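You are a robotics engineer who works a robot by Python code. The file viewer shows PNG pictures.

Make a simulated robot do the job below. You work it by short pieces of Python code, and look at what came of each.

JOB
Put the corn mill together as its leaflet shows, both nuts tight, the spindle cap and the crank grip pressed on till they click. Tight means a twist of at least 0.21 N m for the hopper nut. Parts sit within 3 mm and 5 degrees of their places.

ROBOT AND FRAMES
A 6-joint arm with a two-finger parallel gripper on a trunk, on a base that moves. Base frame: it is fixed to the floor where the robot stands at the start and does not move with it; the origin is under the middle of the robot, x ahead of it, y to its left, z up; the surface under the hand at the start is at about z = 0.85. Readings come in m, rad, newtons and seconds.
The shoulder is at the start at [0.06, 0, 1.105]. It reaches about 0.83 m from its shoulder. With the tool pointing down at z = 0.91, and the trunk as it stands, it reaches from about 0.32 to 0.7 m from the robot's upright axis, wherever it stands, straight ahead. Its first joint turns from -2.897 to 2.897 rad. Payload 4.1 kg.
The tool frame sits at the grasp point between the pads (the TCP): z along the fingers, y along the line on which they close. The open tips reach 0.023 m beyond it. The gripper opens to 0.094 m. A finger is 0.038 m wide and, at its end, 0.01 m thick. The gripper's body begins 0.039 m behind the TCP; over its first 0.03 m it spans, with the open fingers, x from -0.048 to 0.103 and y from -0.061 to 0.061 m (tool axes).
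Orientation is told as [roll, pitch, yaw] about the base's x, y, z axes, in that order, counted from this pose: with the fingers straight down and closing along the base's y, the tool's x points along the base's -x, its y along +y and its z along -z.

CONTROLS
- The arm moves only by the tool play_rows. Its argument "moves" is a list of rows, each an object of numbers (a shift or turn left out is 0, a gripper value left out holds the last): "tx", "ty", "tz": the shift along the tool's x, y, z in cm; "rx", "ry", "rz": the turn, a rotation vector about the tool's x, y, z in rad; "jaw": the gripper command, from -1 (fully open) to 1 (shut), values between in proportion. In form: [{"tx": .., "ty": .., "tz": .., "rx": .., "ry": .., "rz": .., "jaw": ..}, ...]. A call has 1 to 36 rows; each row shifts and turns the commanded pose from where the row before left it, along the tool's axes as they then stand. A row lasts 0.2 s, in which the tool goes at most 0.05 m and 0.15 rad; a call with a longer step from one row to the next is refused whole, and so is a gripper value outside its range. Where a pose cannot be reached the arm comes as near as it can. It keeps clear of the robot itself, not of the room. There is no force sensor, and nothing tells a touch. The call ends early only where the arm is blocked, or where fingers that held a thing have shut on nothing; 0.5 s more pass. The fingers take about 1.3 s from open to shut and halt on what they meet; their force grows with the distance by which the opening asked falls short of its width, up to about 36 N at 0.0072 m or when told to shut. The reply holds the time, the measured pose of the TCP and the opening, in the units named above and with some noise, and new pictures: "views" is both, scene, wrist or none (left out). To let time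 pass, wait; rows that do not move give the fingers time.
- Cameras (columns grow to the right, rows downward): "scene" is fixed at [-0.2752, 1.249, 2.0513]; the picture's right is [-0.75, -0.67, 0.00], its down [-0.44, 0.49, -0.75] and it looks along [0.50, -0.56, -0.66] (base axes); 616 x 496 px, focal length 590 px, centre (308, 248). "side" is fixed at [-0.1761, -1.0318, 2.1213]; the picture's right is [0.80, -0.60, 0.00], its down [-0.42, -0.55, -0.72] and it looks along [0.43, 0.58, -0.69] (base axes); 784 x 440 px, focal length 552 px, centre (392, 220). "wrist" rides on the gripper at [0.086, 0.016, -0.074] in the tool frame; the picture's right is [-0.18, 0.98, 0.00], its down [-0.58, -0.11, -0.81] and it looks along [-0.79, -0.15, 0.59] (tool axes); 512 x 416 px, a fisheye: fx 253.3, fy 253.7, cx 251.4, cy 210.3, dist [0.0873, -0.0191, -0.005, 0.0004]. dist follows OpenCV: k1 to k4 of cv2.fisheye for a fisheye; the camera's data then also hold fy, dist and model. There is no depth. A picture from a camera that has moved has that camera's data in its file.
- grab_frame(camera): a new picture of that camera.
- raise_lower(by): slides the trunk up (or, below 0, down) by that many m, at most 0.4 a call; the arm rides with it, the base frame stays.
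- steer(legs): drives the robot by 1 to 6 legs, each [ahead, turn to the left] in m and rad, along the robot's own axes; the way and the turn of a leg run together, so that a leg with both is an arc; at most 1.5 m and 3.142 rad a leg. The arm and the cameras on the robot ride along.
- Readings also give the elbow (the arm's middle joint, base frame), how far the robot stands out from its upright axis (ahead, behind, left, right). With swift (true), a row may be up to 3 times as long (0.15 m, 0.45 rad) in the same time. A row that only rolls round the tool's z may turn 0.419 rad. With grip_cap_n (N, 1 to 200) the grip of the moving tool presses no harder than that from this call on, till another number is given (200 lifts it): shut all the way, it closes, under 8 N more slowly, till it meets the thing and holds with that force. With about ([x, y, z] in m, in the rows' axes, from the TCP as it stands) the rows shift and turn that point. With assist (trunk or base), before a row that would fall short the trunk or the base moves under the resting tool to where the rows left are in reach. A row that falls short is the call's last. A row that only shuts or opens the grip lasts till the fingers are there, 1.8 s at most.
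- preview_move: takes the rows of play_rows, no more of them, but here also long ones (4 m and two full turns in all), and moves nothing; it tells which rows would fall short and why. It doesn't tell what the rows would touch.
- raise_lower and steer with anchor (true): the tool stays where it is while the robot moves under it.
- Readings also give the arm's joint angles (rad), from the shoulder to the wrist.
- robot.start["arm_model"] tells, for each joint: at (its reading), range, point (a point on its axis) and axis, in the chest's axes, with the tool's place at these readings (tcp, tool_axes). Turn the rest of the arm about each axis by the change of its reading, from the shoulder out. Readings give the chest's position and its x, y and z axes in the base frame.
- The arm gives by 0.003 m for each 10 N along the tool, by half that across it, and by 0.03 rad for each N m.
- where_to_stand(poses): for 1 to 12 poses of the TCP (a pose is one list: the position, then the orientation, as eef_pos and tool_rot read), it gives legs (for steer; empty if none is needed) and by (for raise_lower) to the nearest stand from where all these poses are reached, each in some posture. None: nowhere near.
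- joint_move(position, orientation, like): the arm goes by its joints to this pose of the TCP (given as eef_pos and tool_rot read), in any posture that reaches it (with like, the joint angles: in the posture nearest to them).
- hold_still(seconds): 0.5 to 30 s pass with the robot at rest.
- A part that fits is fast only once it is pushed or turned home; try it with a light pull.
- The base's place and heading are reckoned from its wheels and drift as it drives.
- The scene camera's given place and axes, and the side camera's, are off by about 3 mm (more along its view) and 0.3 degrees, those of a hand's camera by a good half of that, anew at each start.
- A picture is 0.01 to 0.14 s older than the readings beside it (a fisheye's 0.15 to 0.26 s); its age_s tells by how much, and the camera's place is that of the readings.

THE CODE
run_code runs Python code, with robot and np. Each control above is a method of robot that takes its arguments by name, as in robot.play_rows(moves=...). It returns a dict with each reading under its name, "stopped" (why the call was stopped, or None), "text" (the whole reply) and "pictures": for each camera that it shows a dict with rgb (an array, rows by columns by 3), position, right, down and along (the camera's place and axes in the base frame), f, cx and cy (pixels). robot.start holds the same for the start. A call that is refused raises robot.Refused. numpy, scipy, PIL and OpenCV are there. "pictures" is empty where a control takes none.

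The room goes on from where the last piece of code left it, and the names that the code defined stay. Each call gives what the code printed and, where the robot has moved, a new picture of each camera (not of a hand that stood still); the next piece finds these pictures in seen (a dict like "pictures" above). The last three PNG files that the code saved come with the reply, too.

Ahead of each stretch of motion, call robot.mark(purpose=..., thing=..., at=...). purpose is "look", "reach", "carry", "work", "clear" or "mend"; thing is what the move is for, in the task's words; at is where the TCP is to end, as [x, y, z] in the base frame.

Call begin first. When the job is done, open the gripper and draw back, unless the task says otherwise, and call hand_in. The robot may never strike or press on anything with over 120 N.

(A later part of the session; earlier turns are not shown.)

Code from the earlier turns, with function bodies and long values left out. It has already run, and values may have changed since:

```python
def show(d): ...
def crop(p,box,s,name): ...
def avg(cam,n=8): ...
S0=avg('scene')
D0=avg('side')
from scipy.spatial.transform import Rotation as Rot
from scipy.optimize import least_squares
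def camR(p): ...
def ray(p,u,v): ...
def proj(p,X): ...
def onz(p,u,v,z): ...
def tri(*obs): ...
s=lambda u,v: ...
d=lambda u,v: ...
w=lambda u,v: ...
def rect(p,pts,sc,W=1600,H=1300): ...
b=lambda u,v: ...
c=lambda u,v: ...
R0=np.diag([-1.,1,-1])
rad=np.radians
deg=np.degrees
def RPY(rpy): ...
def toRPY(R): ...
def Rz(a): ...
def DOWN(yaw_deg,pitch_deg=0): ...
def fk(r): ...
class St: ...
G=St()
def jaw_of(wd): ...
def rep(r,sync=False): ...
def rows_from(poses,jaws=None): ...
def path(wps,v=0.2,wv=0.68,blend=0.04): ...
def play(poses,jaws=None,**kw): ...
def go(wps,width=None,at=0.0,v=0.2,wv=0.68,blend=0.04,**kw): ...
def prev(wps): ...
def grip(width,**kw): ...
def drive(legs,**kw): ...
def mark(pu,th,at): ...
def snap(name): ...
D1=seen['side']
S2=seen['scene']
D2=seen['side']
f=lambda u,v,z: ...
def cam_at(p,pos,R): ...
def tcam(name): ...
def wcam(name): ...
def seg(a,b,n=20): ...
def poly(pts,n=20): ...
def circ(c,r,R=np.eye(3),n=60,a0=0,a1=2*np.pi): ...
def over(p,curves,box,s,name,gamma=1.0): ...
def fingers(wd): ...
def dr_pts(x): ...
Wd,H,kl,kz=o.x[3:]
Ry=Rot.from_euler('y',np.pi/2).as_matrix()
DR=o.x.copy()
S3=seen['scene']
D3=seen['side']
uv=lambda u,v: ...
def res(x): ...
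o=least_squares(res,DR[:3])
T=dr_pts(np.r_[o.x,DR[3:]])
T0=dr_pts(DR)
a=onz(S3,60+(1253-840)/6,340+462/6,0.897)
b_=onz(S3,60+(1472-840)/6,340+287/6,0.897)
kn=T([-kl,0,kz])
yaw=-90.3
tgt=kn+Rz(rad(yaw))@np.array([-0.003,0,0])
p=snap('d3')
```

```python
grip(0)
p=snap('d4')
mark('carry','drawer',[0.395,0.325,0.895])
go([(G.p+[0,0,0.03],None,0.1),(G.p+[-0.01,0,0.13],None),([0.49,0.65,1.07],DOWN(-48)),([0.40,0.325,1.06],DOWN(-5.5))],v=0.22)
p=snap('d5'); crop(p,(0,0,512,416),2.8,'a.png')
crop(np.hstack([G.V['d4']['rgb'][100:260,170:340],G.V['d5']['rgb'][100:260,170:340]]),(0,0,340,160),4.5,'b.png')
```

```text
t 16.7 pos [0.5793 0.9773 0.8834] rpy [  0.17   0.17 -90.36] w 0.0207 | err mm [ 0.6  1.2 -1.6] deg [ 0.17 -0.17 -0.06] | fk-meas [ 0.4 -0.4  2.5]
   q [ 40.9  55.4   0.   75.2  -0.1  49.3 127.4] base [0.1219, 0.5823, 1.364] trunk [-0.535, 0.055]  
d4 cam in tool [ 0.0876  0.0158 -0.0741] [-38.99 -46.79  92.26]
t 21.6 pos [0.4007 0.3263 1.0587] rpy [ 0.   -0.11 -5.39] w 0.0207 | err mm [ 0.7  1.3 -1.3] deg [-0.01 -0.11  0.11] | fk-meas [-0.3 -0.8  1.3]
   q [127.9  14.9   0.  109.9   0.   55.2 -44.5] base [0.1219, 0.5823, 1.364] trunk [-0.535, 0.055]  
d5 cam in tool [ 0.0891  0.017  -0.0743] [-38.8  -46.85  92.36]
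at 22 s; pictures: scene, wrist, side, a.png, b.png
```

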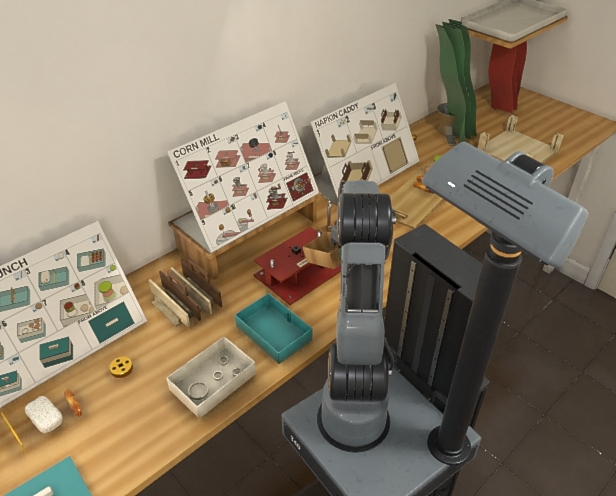

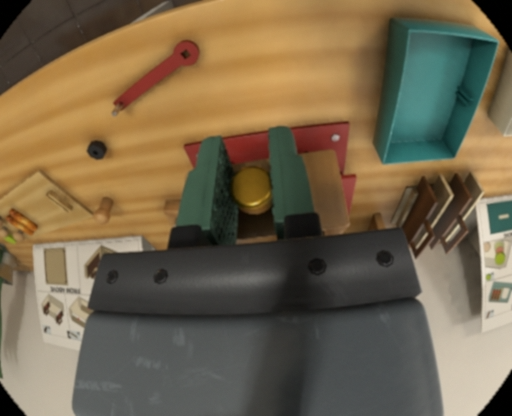

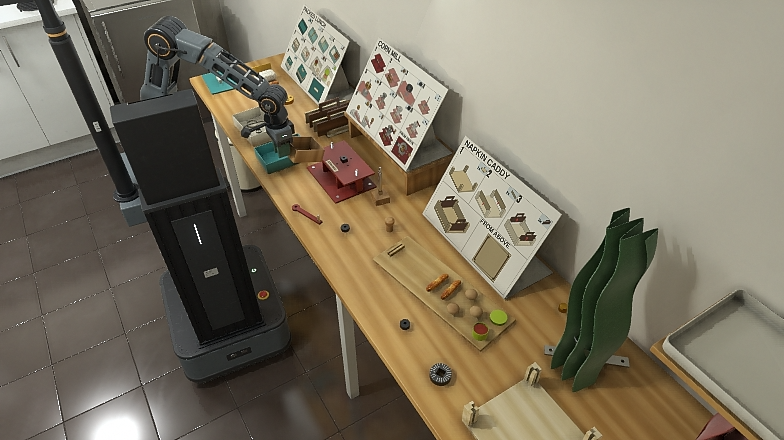

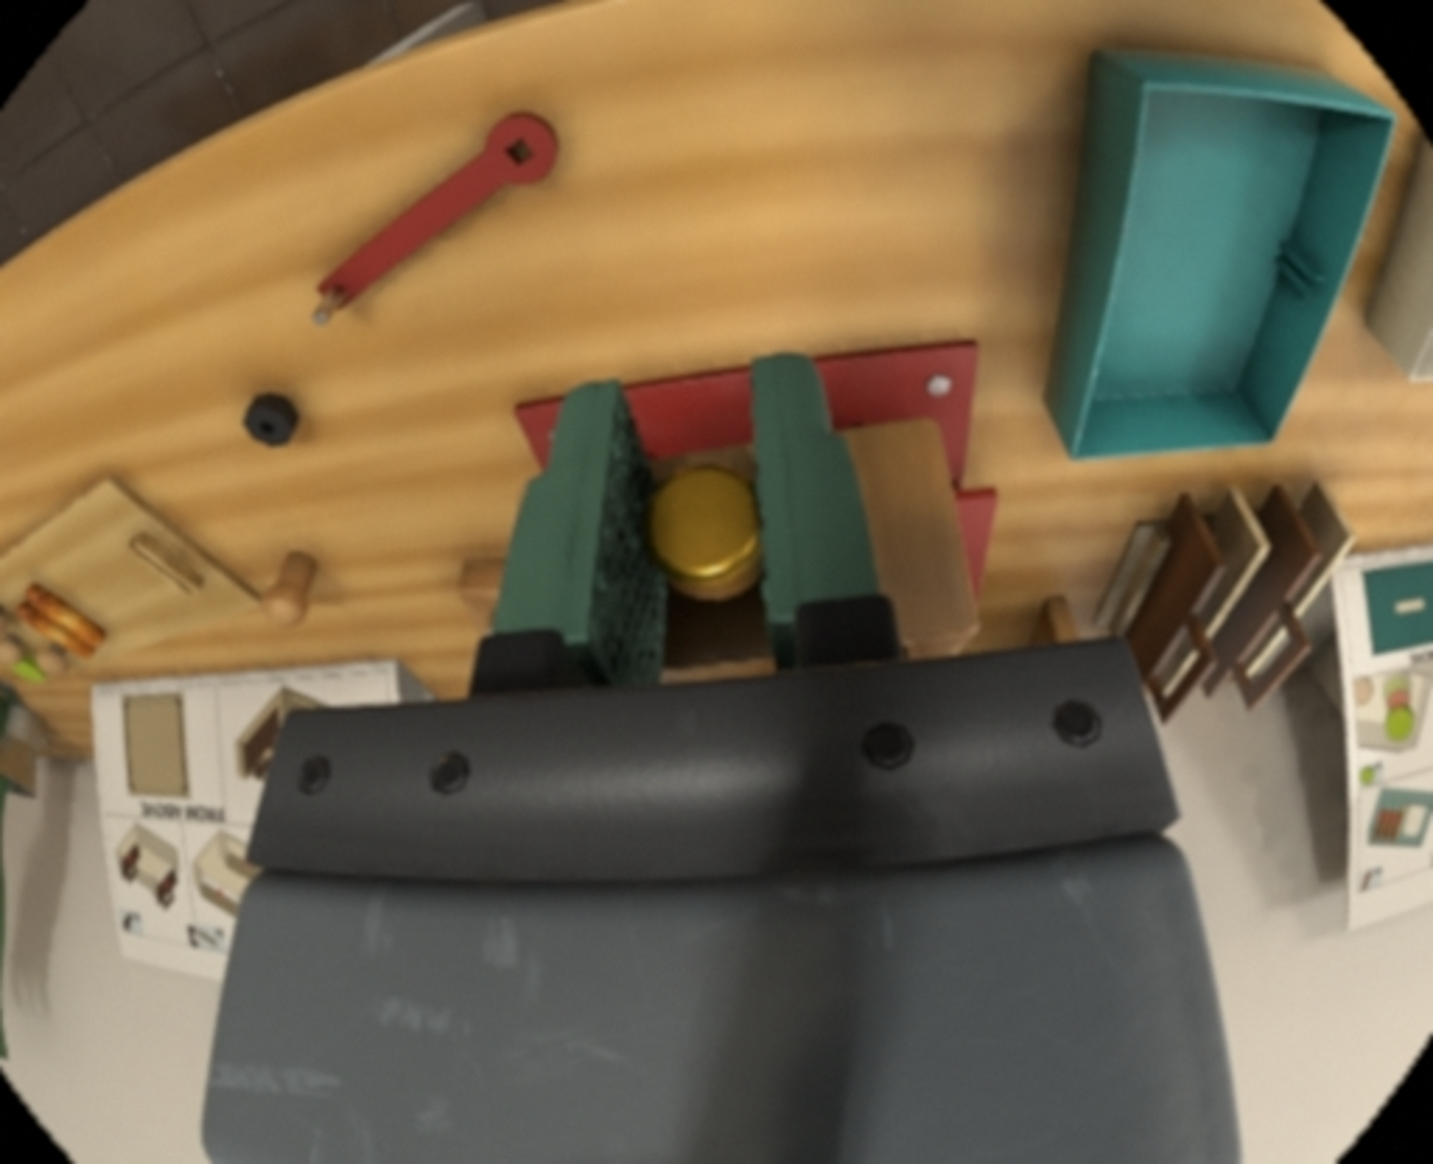

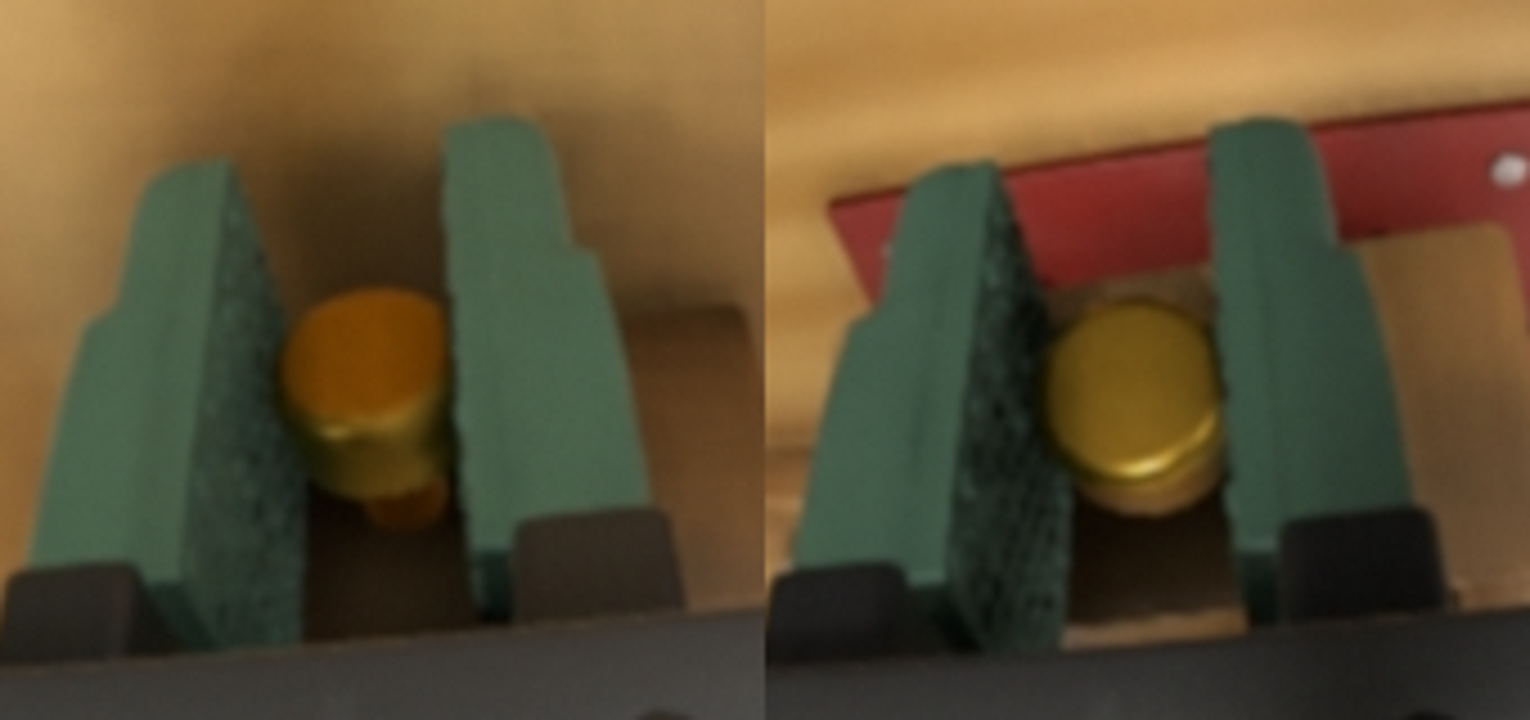

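```python
S4=seen['scene']; D4=seen['side']
crop(G.V['d5'],(170,110,370,260),8,'a.png')
crop(D4,(250,105,350,185),12,'b.png')
crop(S4,(280,215,360,285),14,'c.png')
```

```text
at 22 s; pictures: a.png, b.png, c.png
```

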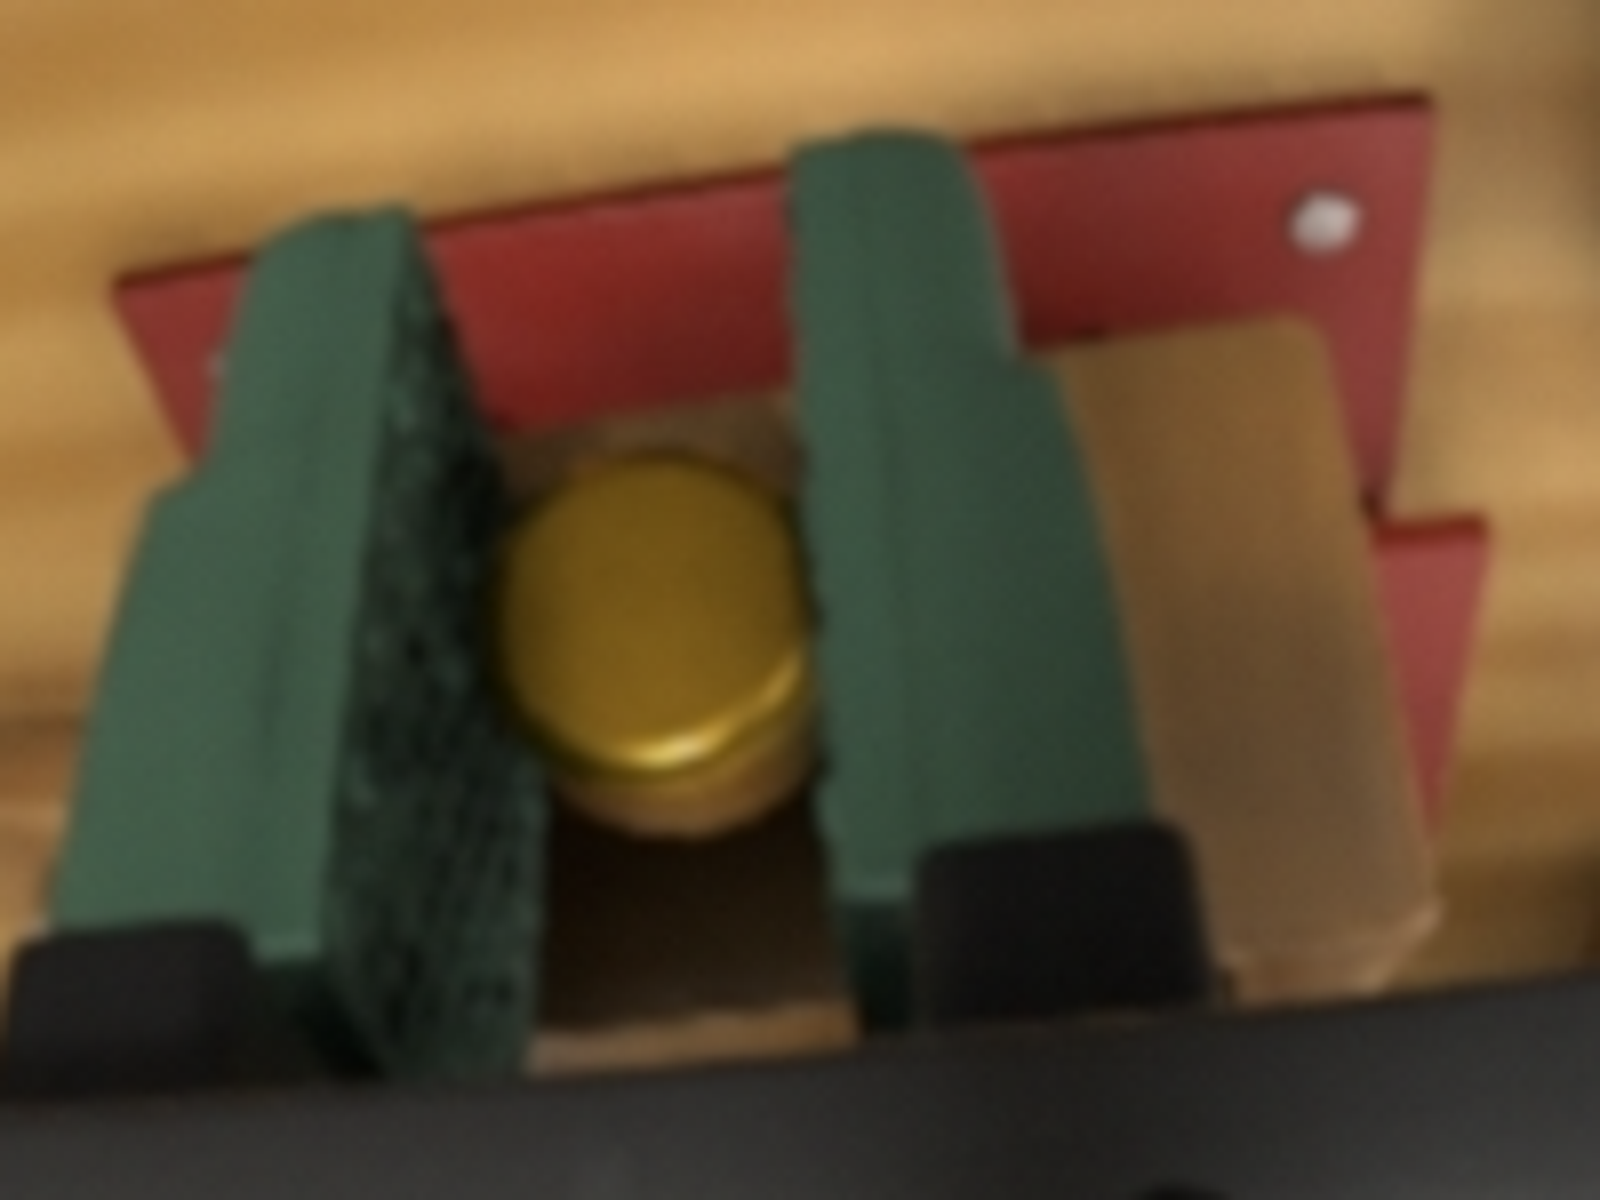

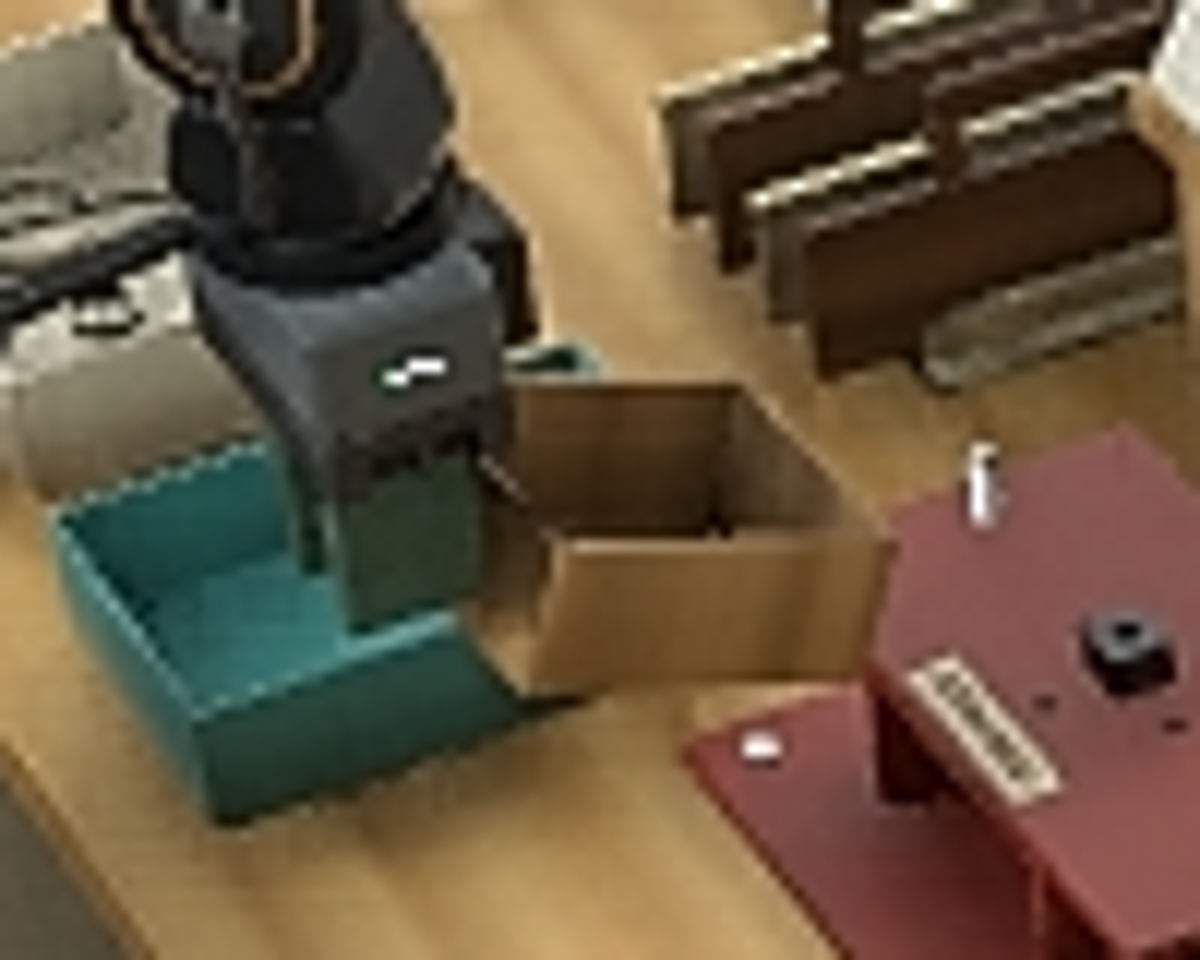

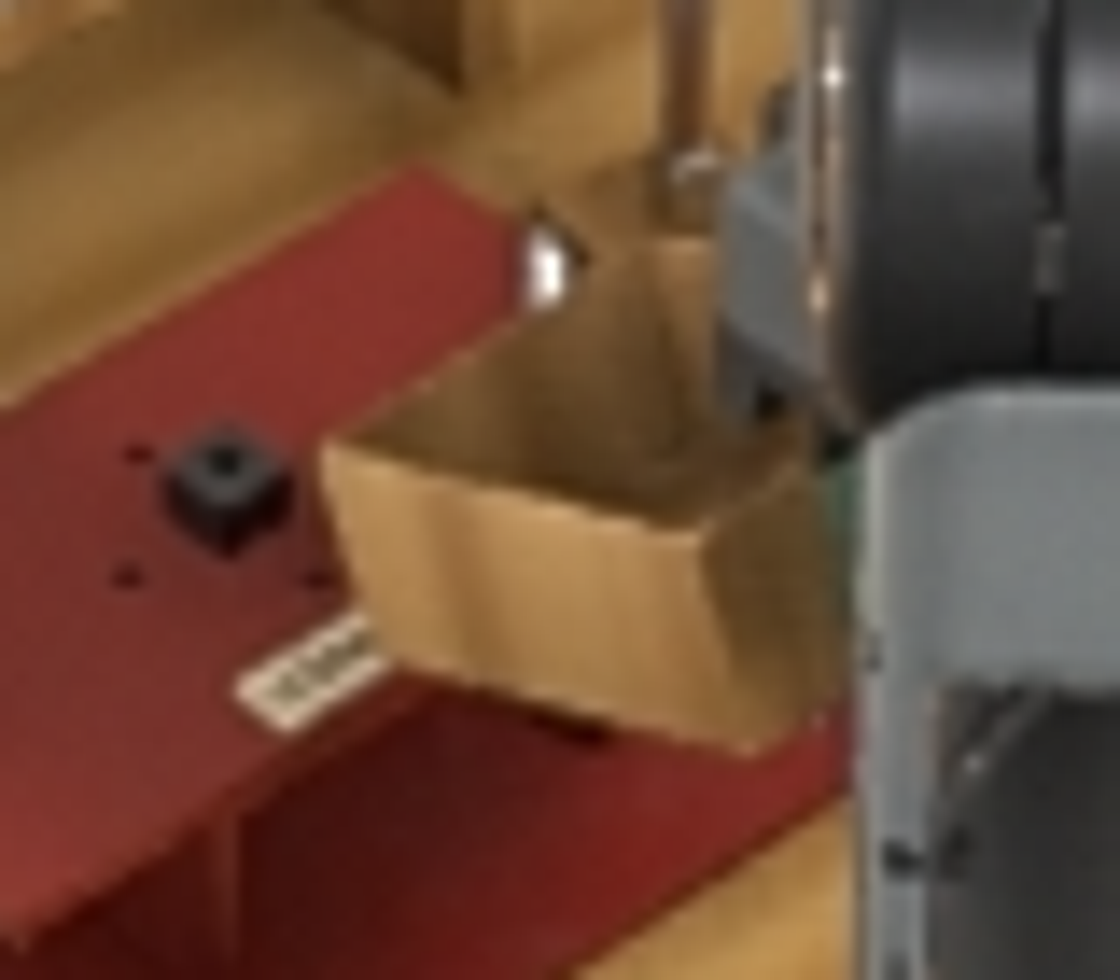

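```python
def adj(p,dr,dt=np.zeros(3)):
    q=dict(p); M=Rot.from_rotvec(dr).as_matrix()@camR(p); q['right'],q['down'],q['along']=M.T; q['position']=p['position']+dt; return q
cs=lambda u,v:np.array([245+u/9,190+v/9]); cd=lambda u,v:np.array([280+u/9,125+v/9]); cw=lambda u,v:np.array([170+u/8,110+v/8]); c0=lambda u,v:np.array([u/2.8,v/2.8])
ds=lambda u,v:np.array([280+u/14,215+v/14]); dd=lambda u,v:np.array([250+u/12,105+v/12])
W5=wcam('d5'); Ws=wcam('start'); Rt5=RPY(G.V['d5']['r']['tool_rot']); pt5=G.V['d5']['cmd'][0]
names='mx my myaw zt a b ht c e hb ox oy oyaw Wd L H tx ty tz rx ry rz'.split()
x0=[0.61,0.31,rad(-5),0.85,0.06,0.113,0.066,0.1,0.062,0.006,0,0,0,0.092,0.104,0.045,-0.02,0,0.04,0,rad(20),0]+[0]*12
def res(x):
    mx,my,myaw,zt,a,b,ht,c,e,hb,ox,oy,oyaw,Wd,L,H=x[:16]; td=x[16:19]; Rd=R0@Rot.from_rotvec(x[19:22]).as_matrix()
    Sc=adj(S0,x[22:25],x[25:28]); Dc=adj(D0,x[28:31],x[31:34])
    M=lambda P:np.array([mx,my,zt])+np.array(P)@Rz(myaw).T
    piv=np.array([0.5,0.3,0]); w2o=lambda P:piv+(P-piv)@Rz(oyaw).T+[ox,oy,0]; o2w=lambda P:piv+(P-piv-[ox,oy,0])@Rz(oyaw)
    Dr=lambda P:pt5+(td+np.array(P)@Rd.T)@Rt5.T
    E=[]
    for P,m in [([a,b,ht],cs(80,632)),([a,-b,ht],cs(585,327)),([-a,-b,ht],cs(835,492)),([-a,b,ht],cs(325,825)),([e,b,hb],cs(72,765)),([-c,b,hb],cs(408,1028)),([-c,-b,hb],cs(918,686))]: E+=list(proj(Sc,M(P))-m)
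    for P,m in [([-a,b,ht],cd(313,232)),([a,b,ht],cd(575,142)),([a,-b,ht],cd(857,432)),([-a,-b,ht],cd(582,537)),([-c,b,hb],cd(238,380)),([-c,-b,hb],cd(505,697)),([e,-b,hb],cd(870,548)),([-c,-b,0],cd(503,710))]: E+=list(proj(Dc,M(P))-m)
    for P,m in [([-c,-b,hb],cw(113,290)),([-c,b,hb],cw(1435,108)),([-c,-b,0],cw(115,275)),([-c,b,0],cw(1428,90)),([-a,b,ht],cw(1490,538))]: E+=list(proj(W5,w2o(M(P)))-m)
    for P,m in [([-c,-b,0],c0(1207,204)),([e,-b,0],c0(1133,414)),([-a,-b,ht],c0(1243,317)),([a,-b,ht],c0(1175,469))]: E+=list((proj(Ws,M(P))-m)*0.4)
    for P,m in [([0,Wd/2,0],cw(1325,313)),([0,Wd/2,H],cw(1443,897)),([-0.025,0,H/2],cw(652,622))]: E+=list(proj(W5,Dr(P))-m)
    for P,m in [([0,Wd/2,H],ds(698,545)),([L,Wd/2,H],ds(320,442)),([0,Wd/2,0],ds(752,758)),([L,Wd/2,0],ds(380,655))]: E+=list(proj(Sc,o2w(Dr(P)))-m)
    for P,m in [([0,-Wd/2,H],dd(560,548)),([L,-Wd/2,H],dd(898,538)),([0,-Wd/2,0],dd(522,695)),([L,-Wd/2,0],dd(860,680)),([L,Wd/2,H],dd(740,380))]: E+=list(proj(Dc,o2w(Dr(P)))-m)
    for A_,B_,m in [([0,-Wd/2,0],[0,Wd/2,0],cw(520,435)),([0,-Wd/2,0],[0,Wd/2,0],cw(780,390)),([0,-Wd/2,H],[0,Wd/2,H],cw(560,1038)),([0,-Wd/2,H],[0,Wd/2,H],cw(830,1003))]:
        Lx=proj(W5,Dr(seg(A_,B_,50))); E.append(np.interp(m[0],Lx[:,0],Lx[:,1])-m[1])
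    E+=list(x[22:25]/0.005*0.4)+list(x[25:28]/0.004*0.4)+list(x[28:31]/0.005*0.4)+list(x[31:34]/0.004*0.4)+[(zt-0.85)/0.003*0.4]
    return np.array(E)
o=least_squares(res,x0,x_scale=0.01); sd=np.sqrt(np.diag(np.linalg.inv(o.jac.T@o.jac)))*0.4
for n,v,s_ in zip(names,o.x,sd): print(n,round(v,4),round(s_,4),round(deg(v),2) if n[0]=='r' or 'yaw' in n else '')
print(np.round(o.fun,1)); BA=o.x.copy()
Sc=adj(S0,BA[22:25],BA[25:28]); Dc=adj(D0,BA[28:31],BA[31:34])
toM=lambda P:(P-np.array([BA[0],BA[1],BA[3]]))@Rz(BA[2])
print([toM(onz(Sc,*cs(u,v),BA[3]+BA[9])) for u,v in [(455,866),(468,858),(707,709),(722,700)]],[toM(onz(Dc,*cd(u,v),BA[3]+BA[9])) for u,v in [(388,425),(522,577)]])
crop(S0,(280,245,340,295),22,'a.png'); crop(D1,(312,150,362,200),22,'b.png')
```

```text
mx 0.6205 0.0015 
my 0.3137 0.0016 
myaw -0.0829 0.0034 -4.75
zt 0.8504 0.0012 
a 0.0592 0.0005 
b 0.1145 0.0004 
ht 0.0637 0.0009 
c 0.1002 0.0008 
e 0.0642 0.0012 
hb 0.0041 0.0007 
ox -0.0013 0.0012 
oy -0.0132 0.0017 
oyaw -0.0163 0.0038 -0.94
Wd 0.0972 0.001 
L 0.1078 0.0011 
H 0.045 0.0004 
tx -0.017 0.0008 
ty -0.0014 0.0003 
tz 0.0382 0.0009 
rx -0.0383 0.0044 -2.2
ry 0.4145 0.0053 23.75
rz 0.0197 0.0068 1.13
[-0.9  0.2  0.6 -0.1  0.3 -0.4 -1.1 -0.4  0.2 -0.4  0.1 -0.3  0.2 -0.4 -0.1 -0.4 -0.4 -0.7 -0.   0.   0.4  0.3 -0.1 -0.1 -0.5 -0.   0.1 -0.2 -0.2 -0.6  0.1
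 -0.2 -0.8 -0.1  0.3 -0.2 -0.8  0.4  0.8 -0.9  0.3 -0.1  0.2 -0.4 -0.3  0.4 -0.4 -0.2 -0.7 -0.3  0.7  1.5 -0.2 -2.9 -0.5 -0.4 -0.3  1.7  0.8 -0.6  0.6  0.8
  0.1 -0.6  0.6  0.9 -0.  -0.4  0.2  1.1 -0.1  0.7  1.4  1.1  0.3 -0.  -0.  -0.3  0.4 -0.   0.5  0.1  0.1  0.2 -0.1  0.1 -0.1 -0.3  0.1]
[array([-0.0579,  0.0565,  0.0041]), array([-0.0581,  0.051 ,  0.0041]), array([-0.0607, -0.0541,  0.0041]), array([-0.061 , -0.0608,  0.0041])] [array([-0.0616,  0.0549,  0.0041]), array([-0.0603, -0.0573,  0.0041])]
at 22 s; pictures: a.png, b.png
```

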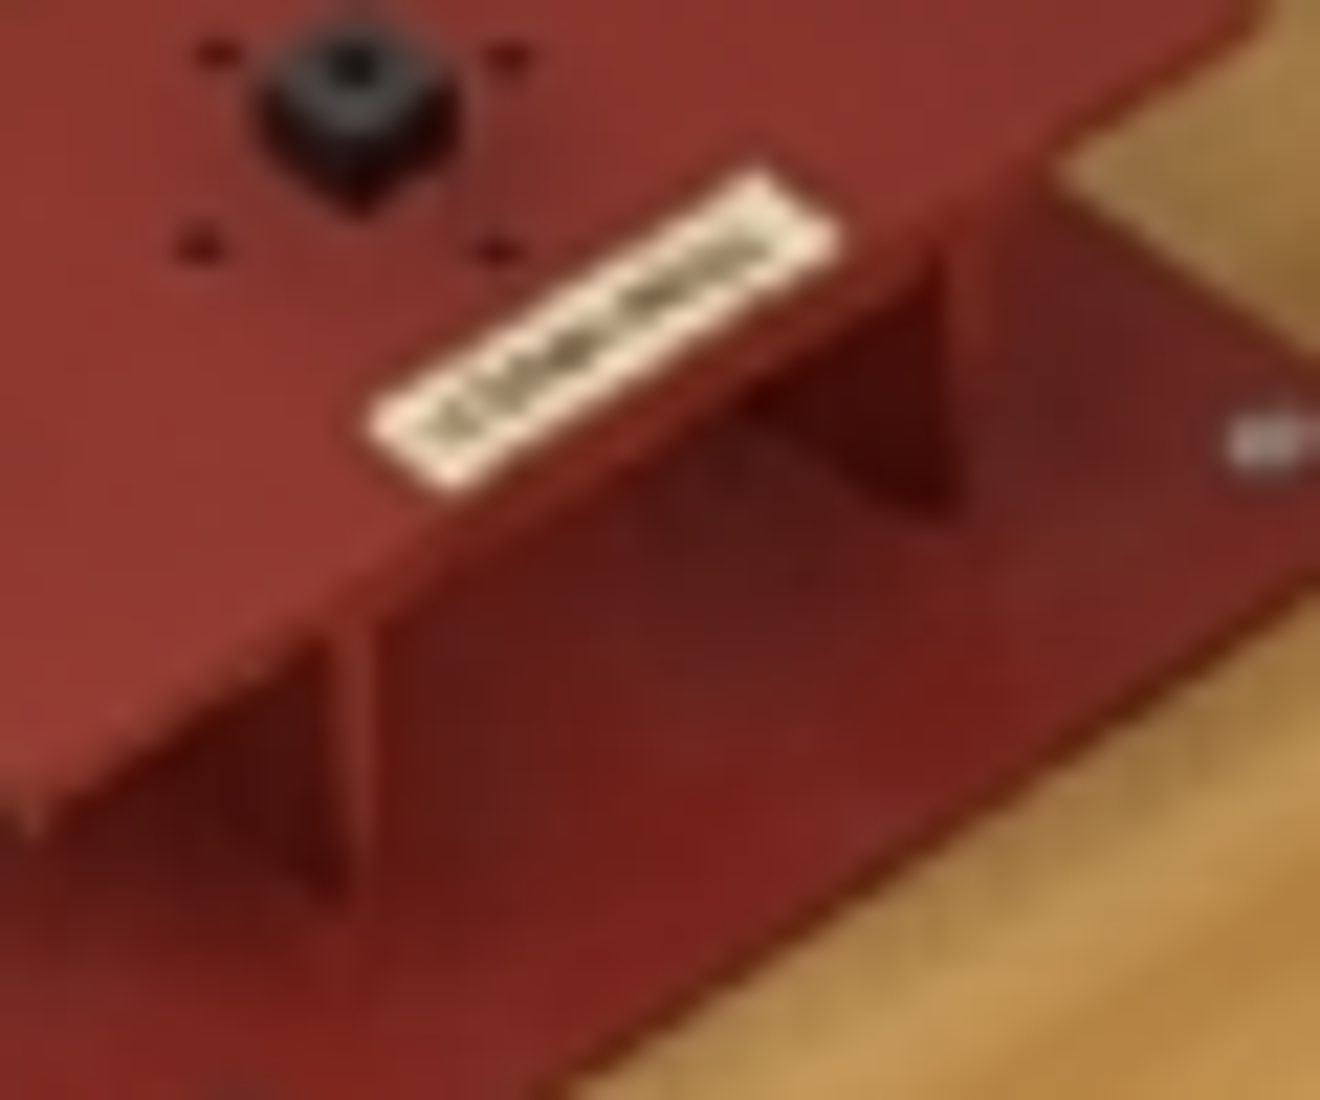

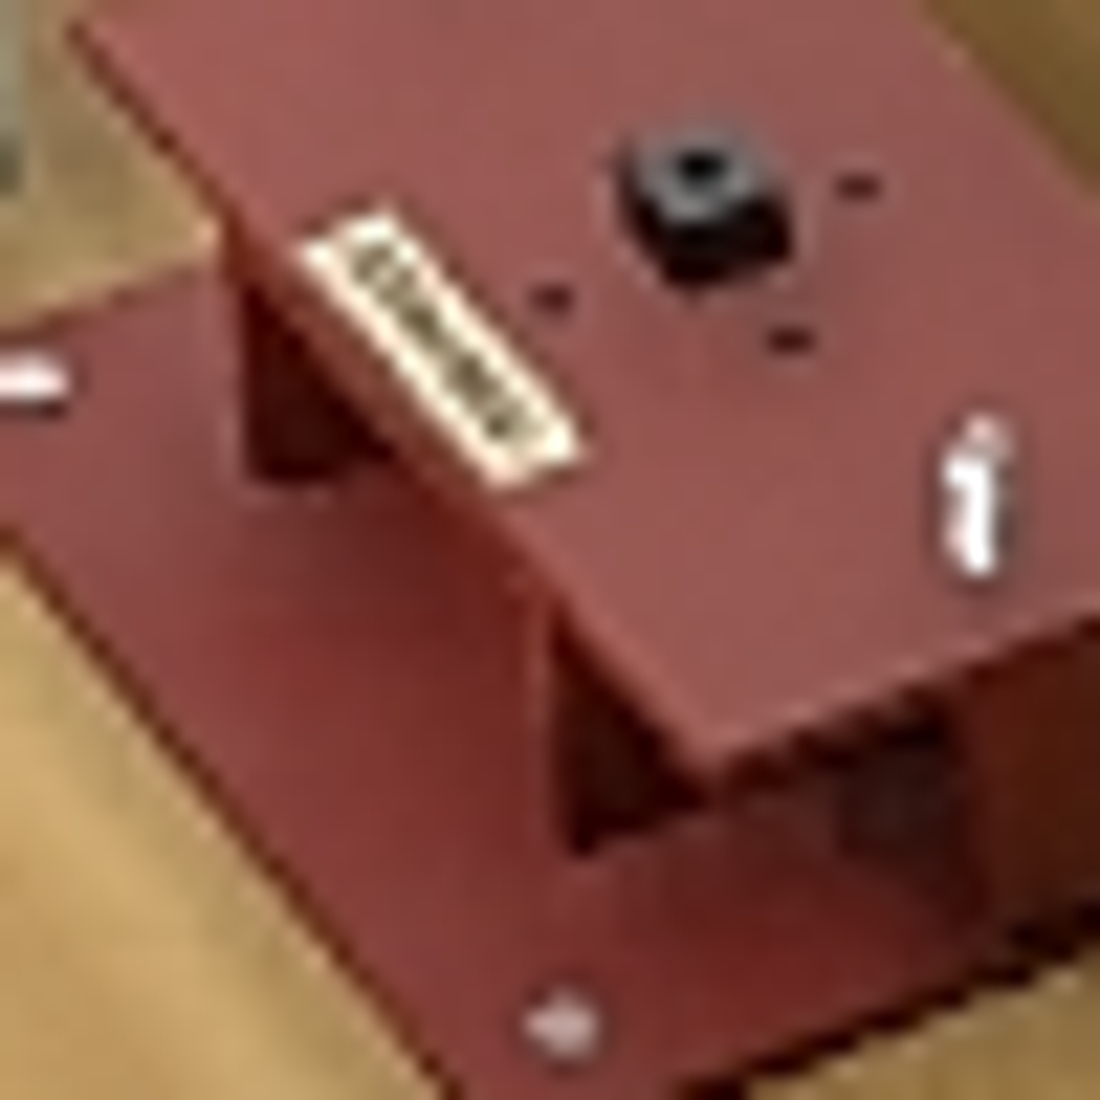

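```python
def res2(x):
    E=res(x); E[53]=0; return E
o=least_squares(res2,BA,x_scale=0.01); BA=o.x.copy()
print({n:round(float(v),4) for n,v in zip(names,BA)},deg(BA[19:22])); print(np.round(o.fun[48:76],1))
piv=np.array([0.5,0.3,0]); Mo=piv+(np.array([BA[0],BA[1],BA[3]])-piv)@Rz(BA[12]).T+[BA[10],BA[11],0]; Myaw=BA[2]+BA[12]; print(Mo,deg(Myaw))
td=BA[16:19]; Rd=R0@Rot.from_rotvec(BA[19:22]).as_matrix()
def tool_for_drawer(xf,y=0,z=0.008):
    Rw=Rz(Myaw); Rt=Rw@Rd.T; return Mo+Rw@np.array([xf,y,z])-Rt@td,Rt
pA,RA=tool_for_drawer(-0.185); pB,RB=tool_for_drawer(-0.055); print(pA,pB,deg(toRPY(RA)))
print('camera',pA+RA@G.HEp,pA+RA@[0.103,0.016,-0.055])
prev([(pA+[0,0,0.03],RA),(pA,None),(pB,None)])
```

```text
{'mx': 0.6177, 'my': 0.3103, 'myaw': -0.083, 'zt': 0.8534, 'a': 0.0593, 'b': 0.1134, 'ht': 0.0644, 'c': 0.0994, 'e': 0.065, 'hb': 0.0046, 'ox': -0.0016, 'oy': -0.0095, 'oyaw': -0.0161, 'Wd': 0.0948, 'L': 0.1053, 'H': 0.045, 'tx': -0.0158, 'ty': -0.0006, 'tz': 0.0377, 'rx': -0.0317, 'ry': 0.3618, 'rz': 0.0161} [-1.8142 20.7302  0.9234]
[-0.9 -0.5  1.   1.3  0.1  0.  -0.1  0.2  0.   0.6  0.5 -0.1  0.3 -0.3 -0.2 -0.1  0.1  0.   0.2  0.1  0.3  0.2 -0.1 -0.1  0.4  0.3 -0.6 -0.7]
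[0.6163 0.2989 0.8534] -5.67901621008185
[0.4042 0.3199 0.8911] [0.5335 0.307  0.8911] [  2.0742 -20.7102  -6.9918]
camera [0.2998 0.3461 0.9304] [0.2908 0.3479 0.9066]
every row is in reach
at 22 s; pictures: scene, wrist, side
```

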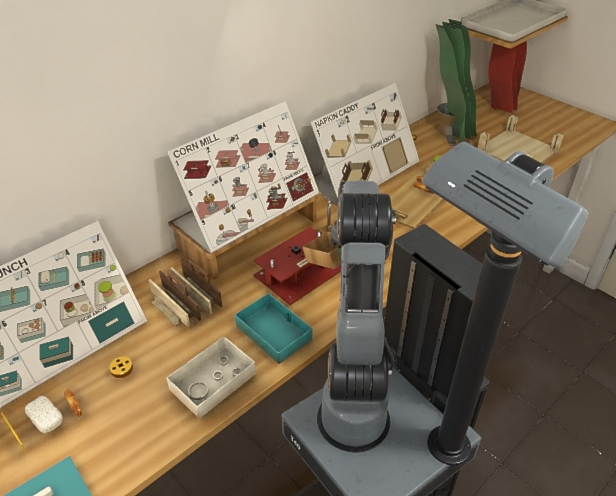

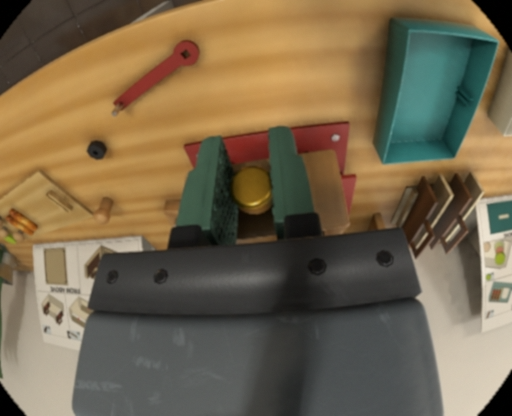

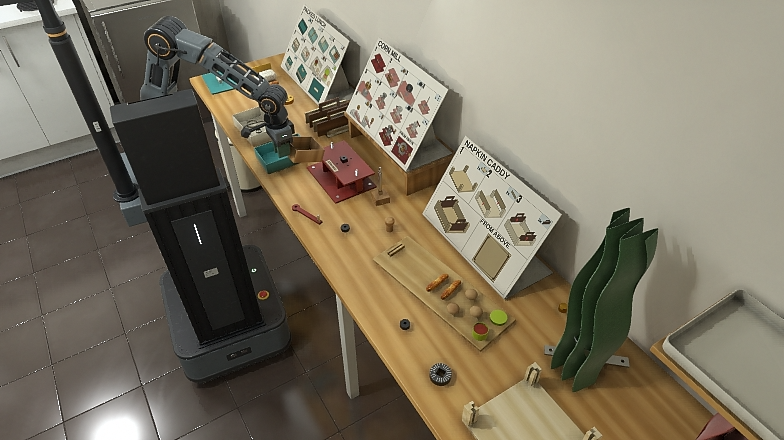

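```python
mark('carry','drawer',pA)
go([(pA+[0,0,0.04],RA),(pA,None,0.06)],v=0.15,wv=0.45)
p=snap('d6'); crop(p,(0,0,512,300),3,'a.png')
S5=robot.grab_frame(camera='scene')['pictures']['scene']; D5=robot.grab_frame(camera='side')['pictures']['side']
def with_rgb(c,p): q=dict(c); q['rgb']=p['rgb']; return q
def box(x0,x1,y0,y1,z0,z1):
    return np.vstack([poly([[x0,y0,z0],[x1,y0,z0],[x1,y1,z0],[x0,y1,z0]]),poly([[x0,y0,z1],[x1,y0,z1],[x1,y0,z0],[x1,y0,z1],[x1,y1,z1],[x1,y1,z0],[x1,y1,z1],[x0,y1,z1],[x0,y1,z0],[x0,y1,z1]])])
o2w=lambda P:piv+(P-piv-[BA[10],BA[11],0])@Rz(BA[12])
Mw=lambda P:np.array([BA[0],BA[1],BA[3]])+np.array(P)@Rz(BA[2]).T
Dr=lambda P:G.p+(td+np.array(P)@Rd.T)@RPY(G.r['tool_rot']).T
db=box(0,0.105,-0.0474,0.0474,0,0.045)
over(with_rgb(Sc,S5),[o2w(Dr(db))],(280,235,380,315),13,'b.png'); over(with_rgb(Dc,D5),[o2w(Dr(db))],(270,145,370,225),13,'c.png')
```

```text
t 24.0 pos [0.4055 0.3213 0.889 ] rpy [  1.95 -20.97  -7.1 ] w 0.0207 | err mm [ 1.3  1.4 -2.1] deg [-0.15 -0.24 -0.16] | fk-meas [-0.  -1.5  2.5]
   q [ 135.    33.9    0.   120.8   53.9   21.4 -100.3] base [0.1219, 0.5823, 1.364] trunk [-0.535, 0.055]  
d6 cam in tool [ 0.087   0.016  -0.0767] [-38.8  -46.73  92.34]
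at 24 s; pictures: scene, wrist, side, a.png, b.png, c.png
```

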